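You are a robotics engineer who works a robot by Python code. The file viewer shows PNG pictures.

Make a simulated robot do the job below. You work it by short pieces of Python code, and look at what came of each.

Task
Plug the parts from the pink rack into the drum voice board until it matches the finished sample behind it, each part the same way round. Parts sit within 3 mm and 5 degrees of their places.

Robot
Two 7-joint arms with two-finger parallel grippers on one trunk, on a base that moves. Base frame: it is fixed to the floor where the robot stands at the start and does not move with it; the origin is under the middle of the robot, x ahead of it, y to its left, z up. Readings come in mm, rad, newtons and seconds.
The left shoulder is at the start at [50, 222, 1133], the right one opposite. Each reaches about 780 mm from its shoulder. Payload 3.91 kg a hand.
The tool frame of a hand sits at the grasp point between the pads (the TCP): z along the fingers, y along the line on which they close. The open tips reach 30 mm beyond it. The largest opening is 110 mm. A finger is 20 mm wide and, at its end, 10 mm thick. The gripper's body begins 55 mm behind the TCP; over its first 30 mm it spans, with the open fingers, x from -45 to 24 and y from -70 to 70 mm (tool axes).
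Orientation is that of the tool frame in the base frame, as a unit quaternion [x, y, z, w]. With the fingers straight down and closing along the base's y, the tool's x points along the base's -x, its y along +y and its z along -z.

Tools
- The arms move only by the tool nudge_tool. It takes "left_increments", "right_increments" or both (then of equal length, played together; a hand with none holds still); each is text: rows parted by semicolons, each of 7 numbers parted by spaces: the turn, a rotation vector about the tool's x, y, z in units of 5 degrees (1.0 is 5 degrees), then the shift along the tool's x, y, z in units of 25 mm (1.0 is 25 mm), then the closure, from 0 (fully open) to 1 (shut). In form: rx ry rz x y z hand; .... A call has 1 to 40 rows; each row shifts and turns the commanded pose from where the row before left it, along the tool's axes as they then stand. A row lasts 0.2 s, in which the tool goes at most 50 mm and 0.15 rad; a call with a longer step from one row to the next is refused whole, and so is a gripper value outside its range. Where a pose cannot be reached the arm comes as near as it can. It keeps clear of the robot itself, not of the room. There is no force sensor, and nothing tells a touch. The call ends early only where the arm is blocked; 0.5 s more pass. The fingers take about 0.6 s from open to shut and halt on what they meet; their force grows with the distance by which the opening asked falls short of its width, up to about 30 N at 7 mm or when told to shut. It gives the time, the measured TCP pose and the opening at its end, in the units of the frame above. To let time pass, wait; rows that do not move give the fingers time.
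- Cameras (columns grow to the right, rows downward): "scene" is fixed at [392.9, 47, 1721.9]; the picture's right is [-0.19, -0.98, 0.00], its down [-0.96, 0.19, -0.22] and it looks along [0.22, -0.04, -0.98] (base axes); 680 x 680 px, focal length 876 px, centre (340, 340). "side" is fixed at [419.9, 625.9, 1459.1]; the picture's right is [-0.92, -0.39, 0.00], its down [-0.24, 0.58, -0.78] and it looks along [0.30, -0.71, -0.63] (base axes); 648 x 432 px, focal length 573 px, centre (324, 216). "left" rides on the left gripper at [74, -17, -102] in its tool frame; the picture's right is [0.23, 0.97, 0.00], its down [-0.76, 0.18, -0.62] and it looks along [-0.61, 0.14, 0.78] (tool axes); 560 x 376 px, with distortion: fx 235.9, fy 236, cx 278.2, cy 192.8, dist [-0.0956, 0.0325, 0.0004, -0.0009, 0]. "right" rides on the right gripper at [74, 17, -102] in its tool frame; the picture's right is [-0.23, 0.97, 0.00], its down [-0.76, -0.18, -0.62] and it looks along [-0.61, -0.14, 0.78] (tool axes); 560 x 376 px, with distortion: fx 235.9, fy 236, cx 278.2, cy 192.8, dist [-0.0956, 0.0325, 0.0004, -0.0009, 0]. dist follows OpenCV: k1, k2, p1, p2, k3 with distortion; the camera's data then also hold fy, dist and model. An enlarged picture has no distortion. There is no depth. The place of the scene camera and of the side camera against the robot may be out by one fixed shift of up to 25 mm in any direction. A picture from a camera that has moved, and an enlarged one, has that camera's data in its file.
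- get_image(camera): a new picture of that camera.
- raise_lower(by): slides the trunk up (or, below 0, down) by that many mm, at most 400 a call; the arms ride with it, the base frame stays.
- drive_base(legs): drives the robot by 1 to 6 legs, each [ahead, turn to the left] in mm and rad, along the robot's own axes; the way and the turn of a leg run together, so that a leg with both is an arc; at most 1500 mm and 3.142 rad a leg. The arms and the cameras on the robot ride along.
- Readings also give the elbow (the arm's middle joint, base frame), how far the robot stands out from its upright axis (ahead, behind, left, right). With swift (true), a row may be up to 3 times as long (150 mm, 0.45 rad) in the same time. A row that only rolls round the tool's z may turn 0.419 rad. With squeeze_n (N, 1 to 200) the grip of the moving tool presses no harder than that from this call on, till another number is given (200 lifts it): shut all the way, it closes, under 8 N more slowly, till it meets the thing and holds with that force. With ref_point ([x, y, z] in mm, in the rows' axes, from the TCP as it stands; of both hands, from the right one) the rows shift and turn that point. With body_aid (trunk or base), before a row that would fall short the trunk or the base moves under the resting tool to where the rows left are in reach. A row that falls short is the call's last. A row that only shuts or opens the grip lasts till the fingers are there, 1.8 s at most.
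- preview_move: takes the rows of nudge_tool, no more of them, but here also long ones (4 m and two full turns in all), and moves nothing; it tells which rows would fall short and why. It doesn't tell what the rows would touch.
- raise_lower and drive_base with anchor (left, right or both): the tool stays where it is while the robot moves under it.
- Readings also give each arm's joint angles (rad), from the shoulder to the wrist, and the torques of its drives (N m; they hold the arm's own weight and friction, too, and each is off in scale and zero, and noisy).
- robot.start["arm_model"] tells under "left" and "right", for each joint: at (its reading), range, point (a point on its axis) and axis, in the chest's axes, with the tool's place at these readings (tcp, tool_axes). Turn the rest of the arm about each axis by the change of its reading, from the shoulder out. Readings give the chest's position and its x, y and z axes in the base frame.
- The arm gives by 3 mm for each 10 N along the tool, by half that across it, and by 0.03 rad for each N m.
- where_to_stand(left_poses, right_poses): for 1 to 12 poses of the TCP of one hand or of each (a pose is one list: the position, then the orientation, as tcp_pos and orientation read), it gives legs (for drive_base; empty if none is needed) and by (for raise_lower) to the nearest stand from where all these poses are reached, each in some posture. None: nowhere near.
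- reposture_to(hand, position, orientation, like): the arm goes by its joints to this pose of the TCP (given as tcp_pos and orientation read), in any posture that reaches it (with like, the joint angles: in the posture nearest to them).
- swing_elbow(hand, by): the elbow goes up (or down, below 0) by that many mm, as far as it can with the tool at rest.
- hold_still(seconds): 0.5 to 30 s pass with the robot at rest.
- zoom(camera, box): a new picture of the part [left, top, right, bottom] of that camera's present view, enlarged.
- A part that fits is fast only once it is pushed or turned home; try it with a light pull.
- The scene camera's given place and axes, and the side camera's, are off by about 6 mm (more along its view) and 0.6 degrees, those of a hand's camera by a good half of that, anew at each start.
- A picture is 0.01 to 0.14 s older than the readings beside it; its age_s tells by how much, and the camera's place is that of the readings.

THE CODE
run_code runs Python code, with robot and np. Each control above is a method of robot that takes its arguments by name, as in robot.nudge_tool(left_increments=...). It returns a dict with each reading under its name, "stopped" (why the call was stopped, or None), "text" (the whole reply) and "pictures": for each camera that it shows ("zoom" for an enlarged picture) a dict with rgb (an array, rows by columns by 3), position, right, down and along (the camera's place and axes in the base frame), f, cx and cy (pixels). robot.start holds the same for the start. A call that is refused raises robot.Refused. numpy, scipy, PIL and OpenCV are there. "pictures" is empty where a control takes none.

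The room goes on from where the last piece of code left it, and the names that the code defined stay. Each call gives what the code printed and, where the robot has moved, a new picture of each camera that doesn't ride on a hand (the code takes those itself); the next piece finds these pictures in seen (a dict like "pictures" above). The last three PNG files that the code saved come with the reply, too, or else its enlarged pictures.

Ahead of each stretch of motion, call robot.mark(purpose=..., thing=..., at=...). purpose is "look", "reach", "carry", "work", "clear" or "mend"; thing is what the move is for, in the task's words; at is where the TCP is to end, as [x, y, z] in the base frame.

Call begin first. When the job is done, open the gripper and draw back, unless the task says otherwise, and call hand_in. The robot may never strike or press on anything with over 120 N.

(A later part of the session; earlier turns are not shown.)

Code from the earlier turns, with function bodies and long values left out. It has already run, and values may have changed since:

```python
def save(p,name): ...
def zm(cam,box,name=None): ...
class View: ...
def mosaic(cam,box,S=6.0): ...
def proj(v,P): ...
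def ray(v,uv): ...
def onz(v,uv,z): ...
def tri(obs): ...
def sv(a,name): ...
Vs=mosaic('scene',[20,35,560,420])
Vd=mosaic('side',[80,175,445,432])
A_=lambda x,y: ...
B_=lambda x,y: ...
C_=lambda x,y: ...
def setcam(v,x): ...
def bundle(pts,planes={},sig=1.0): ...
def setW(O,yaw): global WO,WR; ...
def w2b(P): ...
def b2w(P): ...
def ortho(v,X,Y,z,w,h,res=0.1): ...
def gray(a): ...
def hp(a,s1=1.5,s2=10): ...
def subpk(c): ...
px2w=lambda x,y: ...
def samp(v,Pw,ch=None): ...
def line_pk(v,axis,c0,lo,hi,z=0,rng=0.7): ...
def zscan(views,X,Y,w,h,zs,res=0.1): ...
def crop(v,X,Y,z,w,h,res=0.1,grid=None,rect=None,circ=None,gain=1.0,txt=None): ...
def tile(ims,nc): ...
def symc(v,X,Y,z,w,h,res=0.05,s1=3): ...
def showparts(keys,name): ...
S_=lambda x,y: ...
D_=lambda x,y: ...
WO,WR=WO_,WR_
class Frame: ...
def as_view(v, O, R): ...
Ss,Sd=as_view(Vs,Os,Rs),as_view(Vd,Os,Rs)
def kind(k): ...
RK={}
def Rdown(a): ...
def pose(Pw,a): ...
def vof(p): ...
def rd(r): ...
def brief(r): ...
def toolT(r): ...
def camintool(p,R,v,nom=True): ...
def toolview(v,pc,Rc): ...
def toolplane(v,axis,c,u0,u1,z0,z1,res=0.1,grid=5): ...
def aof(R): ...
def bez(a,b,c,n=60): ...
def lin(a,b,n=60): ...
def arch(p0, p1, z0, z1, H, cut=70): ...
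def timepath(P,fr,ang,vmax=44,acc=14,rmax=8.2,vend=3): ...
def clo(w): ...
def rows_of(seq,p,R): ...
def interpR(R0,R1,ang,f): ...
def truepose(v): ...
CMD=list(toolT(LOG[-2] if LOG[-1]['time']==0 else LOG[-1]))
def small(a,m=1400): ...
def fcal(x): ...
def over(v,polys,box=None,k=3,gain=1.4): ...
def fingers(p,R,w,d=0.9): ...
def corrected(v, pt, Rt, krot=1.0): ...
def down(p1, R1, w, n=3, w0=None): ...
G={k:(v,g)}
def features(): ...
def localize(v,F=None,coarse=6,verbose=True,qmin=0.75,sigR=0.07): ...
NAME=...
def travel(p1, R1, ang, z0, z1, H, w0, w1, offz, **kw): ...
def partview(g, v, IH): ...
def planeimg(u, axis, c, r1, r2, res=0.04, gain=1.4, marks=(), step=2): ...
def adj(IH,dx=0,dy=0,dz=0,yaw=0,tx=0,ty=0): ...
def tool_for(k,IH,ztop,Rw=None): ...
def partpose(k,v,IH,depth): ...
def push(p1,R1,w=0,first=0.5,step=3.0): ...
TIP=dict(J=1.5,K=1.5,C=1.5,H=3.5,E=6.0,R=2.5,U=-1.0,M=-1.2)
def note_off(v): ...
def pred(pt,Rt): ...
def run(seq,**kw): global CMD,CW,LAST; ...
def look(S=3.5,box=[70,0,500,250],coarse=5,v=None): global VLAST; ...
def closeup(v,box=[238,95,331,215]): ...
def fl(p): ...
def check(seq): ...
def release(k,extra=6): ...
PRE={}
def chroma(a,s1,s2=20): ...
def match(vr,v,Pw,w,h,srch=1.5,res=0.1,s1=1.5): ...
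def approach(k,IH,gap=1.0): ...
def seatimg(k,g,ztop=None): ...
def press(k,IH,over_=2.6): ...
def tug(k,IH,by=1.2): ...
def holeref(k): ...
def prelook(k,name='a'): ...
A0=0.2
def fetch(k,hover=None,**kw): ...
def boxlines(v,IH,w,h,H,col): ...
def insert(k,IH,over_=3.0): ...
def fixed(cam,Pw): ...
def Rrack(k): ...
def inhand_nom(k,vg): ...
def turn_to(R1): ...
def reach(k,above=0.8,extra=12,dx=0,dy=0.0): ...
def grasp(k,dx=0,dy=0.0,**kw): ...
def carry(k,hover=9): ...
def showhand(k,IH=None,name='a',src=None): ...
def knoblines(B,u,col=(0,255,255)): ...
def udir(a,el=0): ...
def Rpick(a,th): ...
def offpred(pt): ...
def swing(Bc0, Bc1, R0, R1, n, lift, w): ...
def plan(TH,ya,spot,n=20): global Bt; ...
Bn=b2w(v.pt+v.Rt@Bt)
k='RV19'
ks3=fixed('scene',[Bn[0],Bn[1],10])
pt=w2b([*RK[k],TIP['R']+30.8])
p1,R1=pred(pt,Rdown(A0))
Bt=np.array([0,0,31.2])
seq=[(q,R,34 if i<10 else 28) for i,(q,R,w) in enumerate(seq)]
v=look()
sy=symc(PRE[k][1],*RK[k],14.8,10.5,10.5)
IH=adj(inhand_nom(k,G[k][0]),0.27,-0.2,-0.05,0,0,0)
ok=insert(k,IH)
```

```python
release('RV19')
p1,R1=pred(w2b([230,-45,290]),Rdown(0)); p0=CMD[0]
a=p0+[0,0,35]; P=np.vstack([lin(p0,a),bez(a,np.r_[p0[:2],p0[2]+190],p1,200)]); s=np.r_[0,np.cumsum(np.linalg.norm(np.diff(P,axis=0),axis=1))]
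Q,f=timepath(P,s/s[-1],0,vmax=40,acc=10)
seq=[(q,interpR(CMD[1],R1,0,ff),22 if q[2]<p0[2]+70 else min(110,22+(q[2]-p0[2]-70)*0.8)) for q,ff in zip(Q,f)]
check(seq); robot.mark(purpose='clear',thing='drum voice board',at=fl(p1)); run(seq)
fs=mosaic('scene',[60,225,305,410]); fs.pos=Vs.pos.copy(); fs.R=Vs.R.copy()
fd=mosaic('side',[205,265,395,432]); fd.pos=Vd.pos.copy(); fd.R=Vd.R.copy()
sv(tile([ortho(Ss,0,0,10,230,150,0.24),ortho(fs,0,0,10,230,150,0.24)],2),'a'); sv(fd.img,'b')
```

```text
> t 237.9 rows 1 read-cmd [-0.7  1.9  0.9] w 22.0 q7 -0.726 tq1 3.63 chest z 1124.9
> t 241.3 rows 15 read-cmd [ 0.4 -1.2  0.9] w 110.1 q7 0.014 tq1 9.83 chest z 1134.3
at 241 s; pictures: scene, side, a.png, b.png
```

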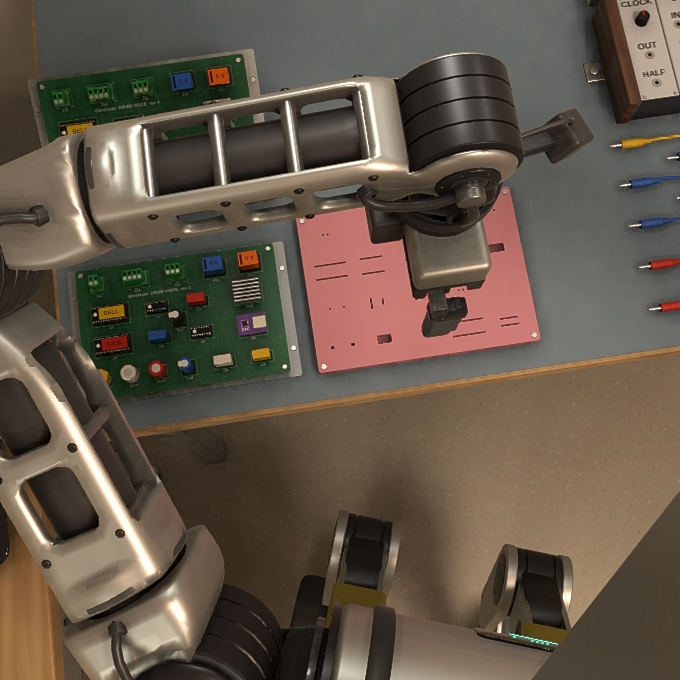

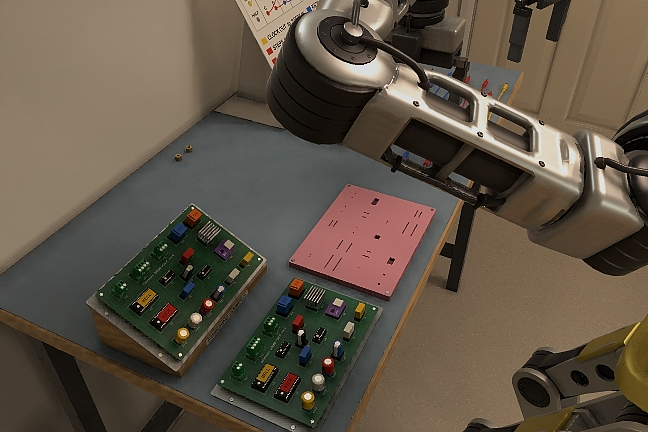

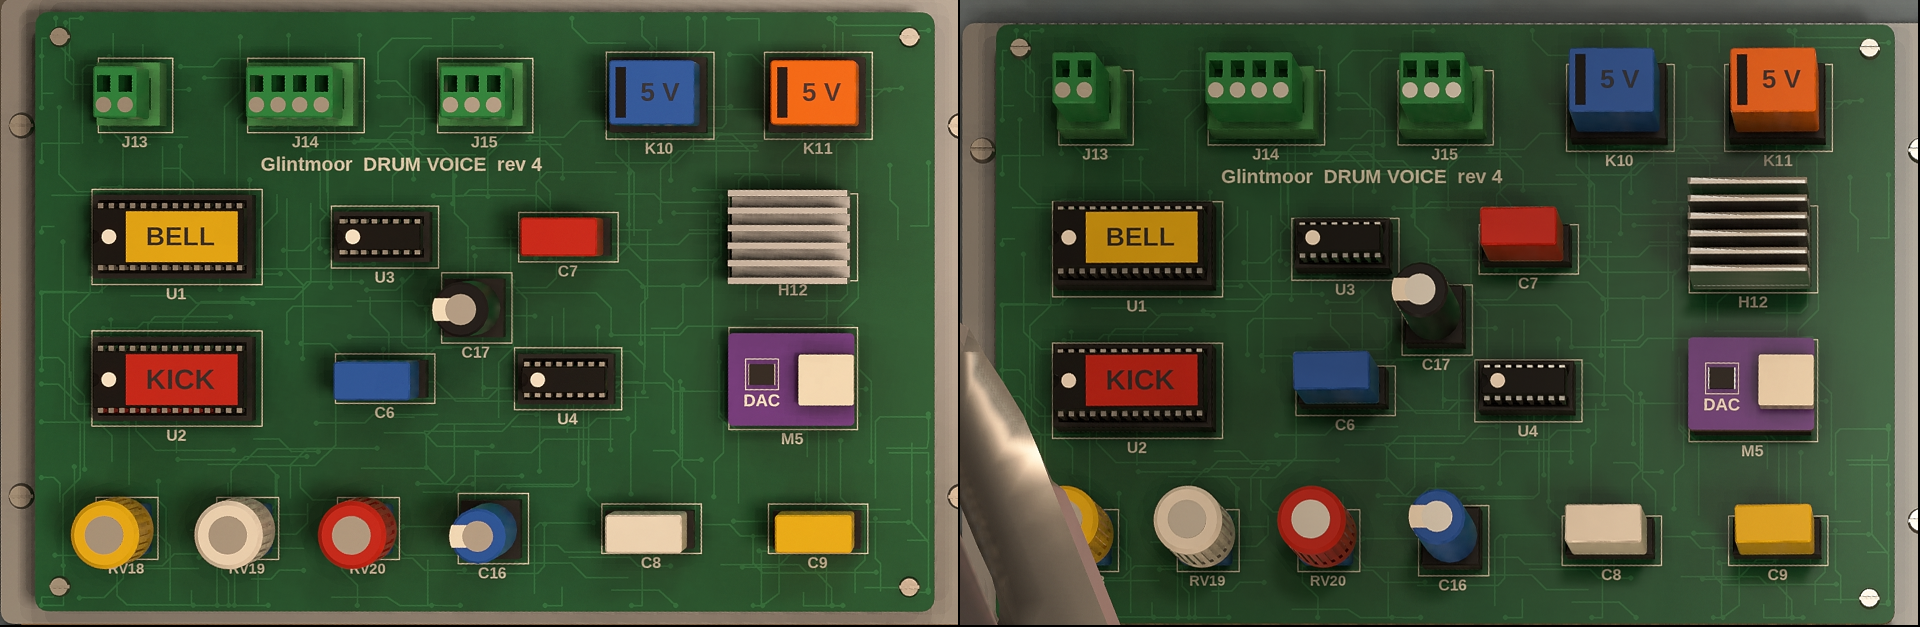

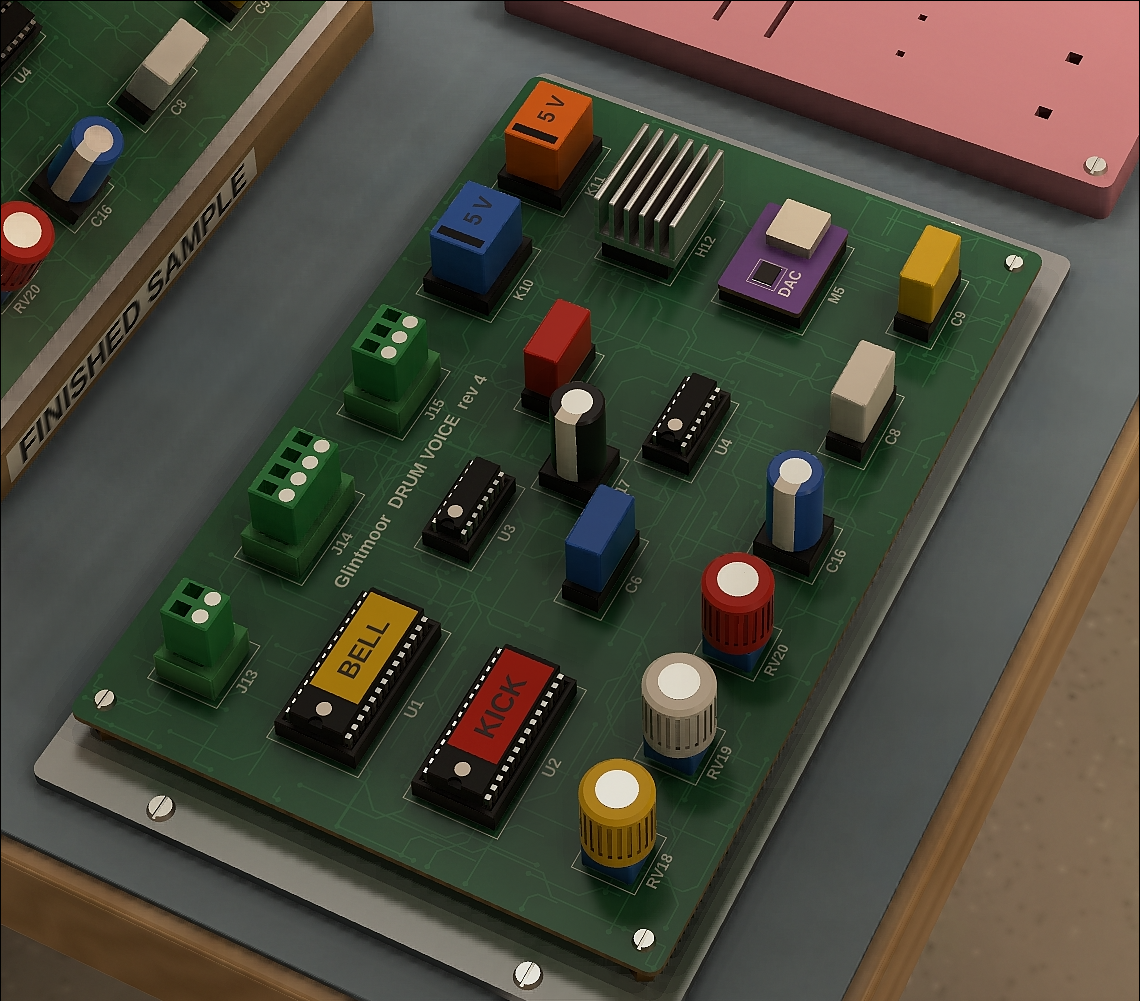

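```python
r = robot.get_image(camera="scene")
from PIL import Image
Image.fromarray(r["pictures"]["scene"]["rgb"]).save("final_scene.png")
r2 = robot.get_image(camera="side")
Image.fromarray(r2["pictures"]["side"]["rgb"]).save("final_side.png")
print(r2["text"][:1500])
```

```text
taken
at 241 s; pictures: final_scene.png, final_side.png
```

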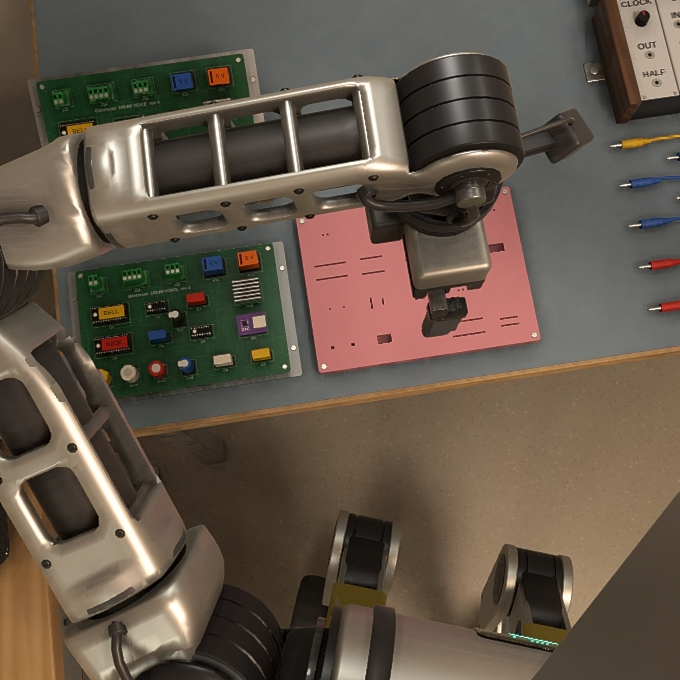

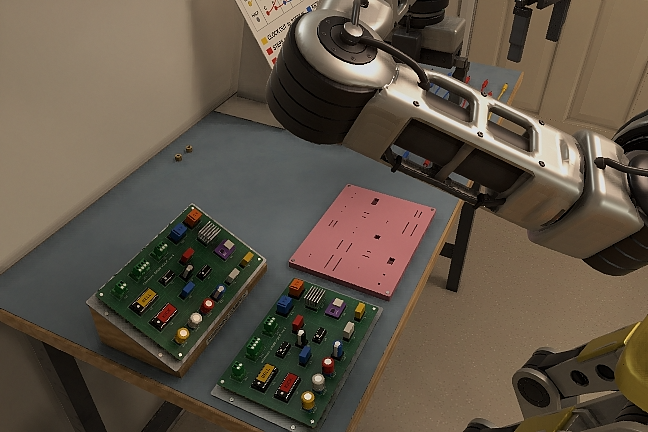

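```python
a = robot.zoom(camera="side", box=[85,195,275,385])["pictures"]["zoom"]["rgb"]
b = robot.zoom(camera="side", box=[205,255,382,432])["pictures"]["zoom"]["rgb"]
c = robot.zoom(camera="scene", box=[60,200,305,445])["pictures"]["zoom"]["rgb"]
Image.fromarray(a).save("last_sample.png")
Image.fromarray(b).save("last_board.png")
Image.fromarray(c).save("last_board_top.png")
print(a.shape,b.shape,c.shape)
```

```text
(432, 648, 3) (432, 648, 3) (680, 680, 3)
at 241 s; pictures: last_sample.png, last_board.png, last_board_top.png
```

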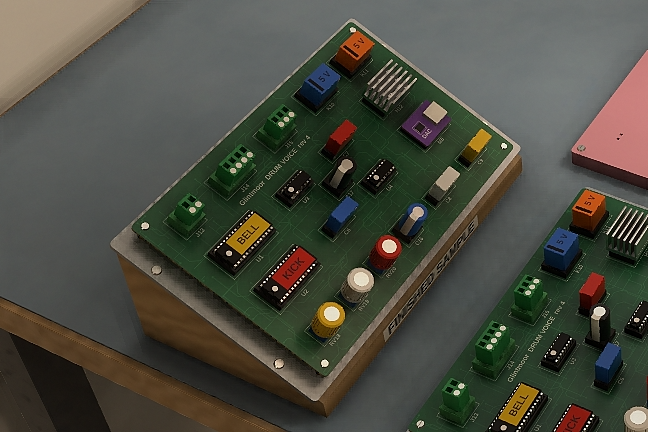

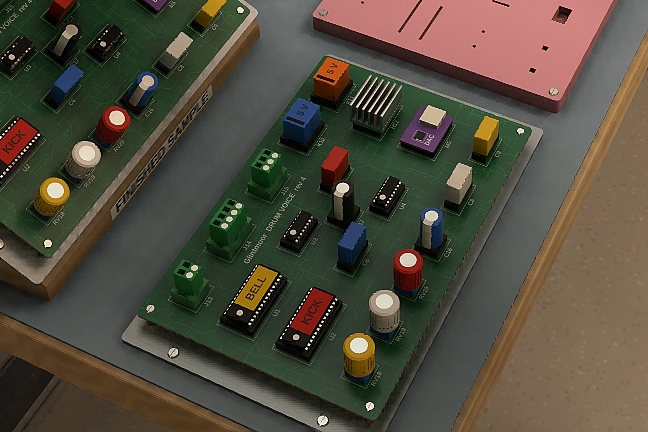

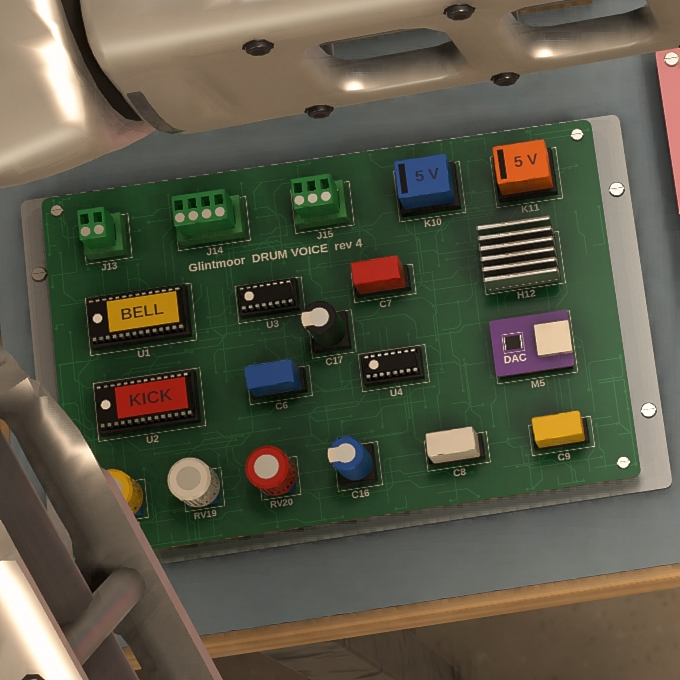

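Request:
hand_in()

```text
Handed in.
```

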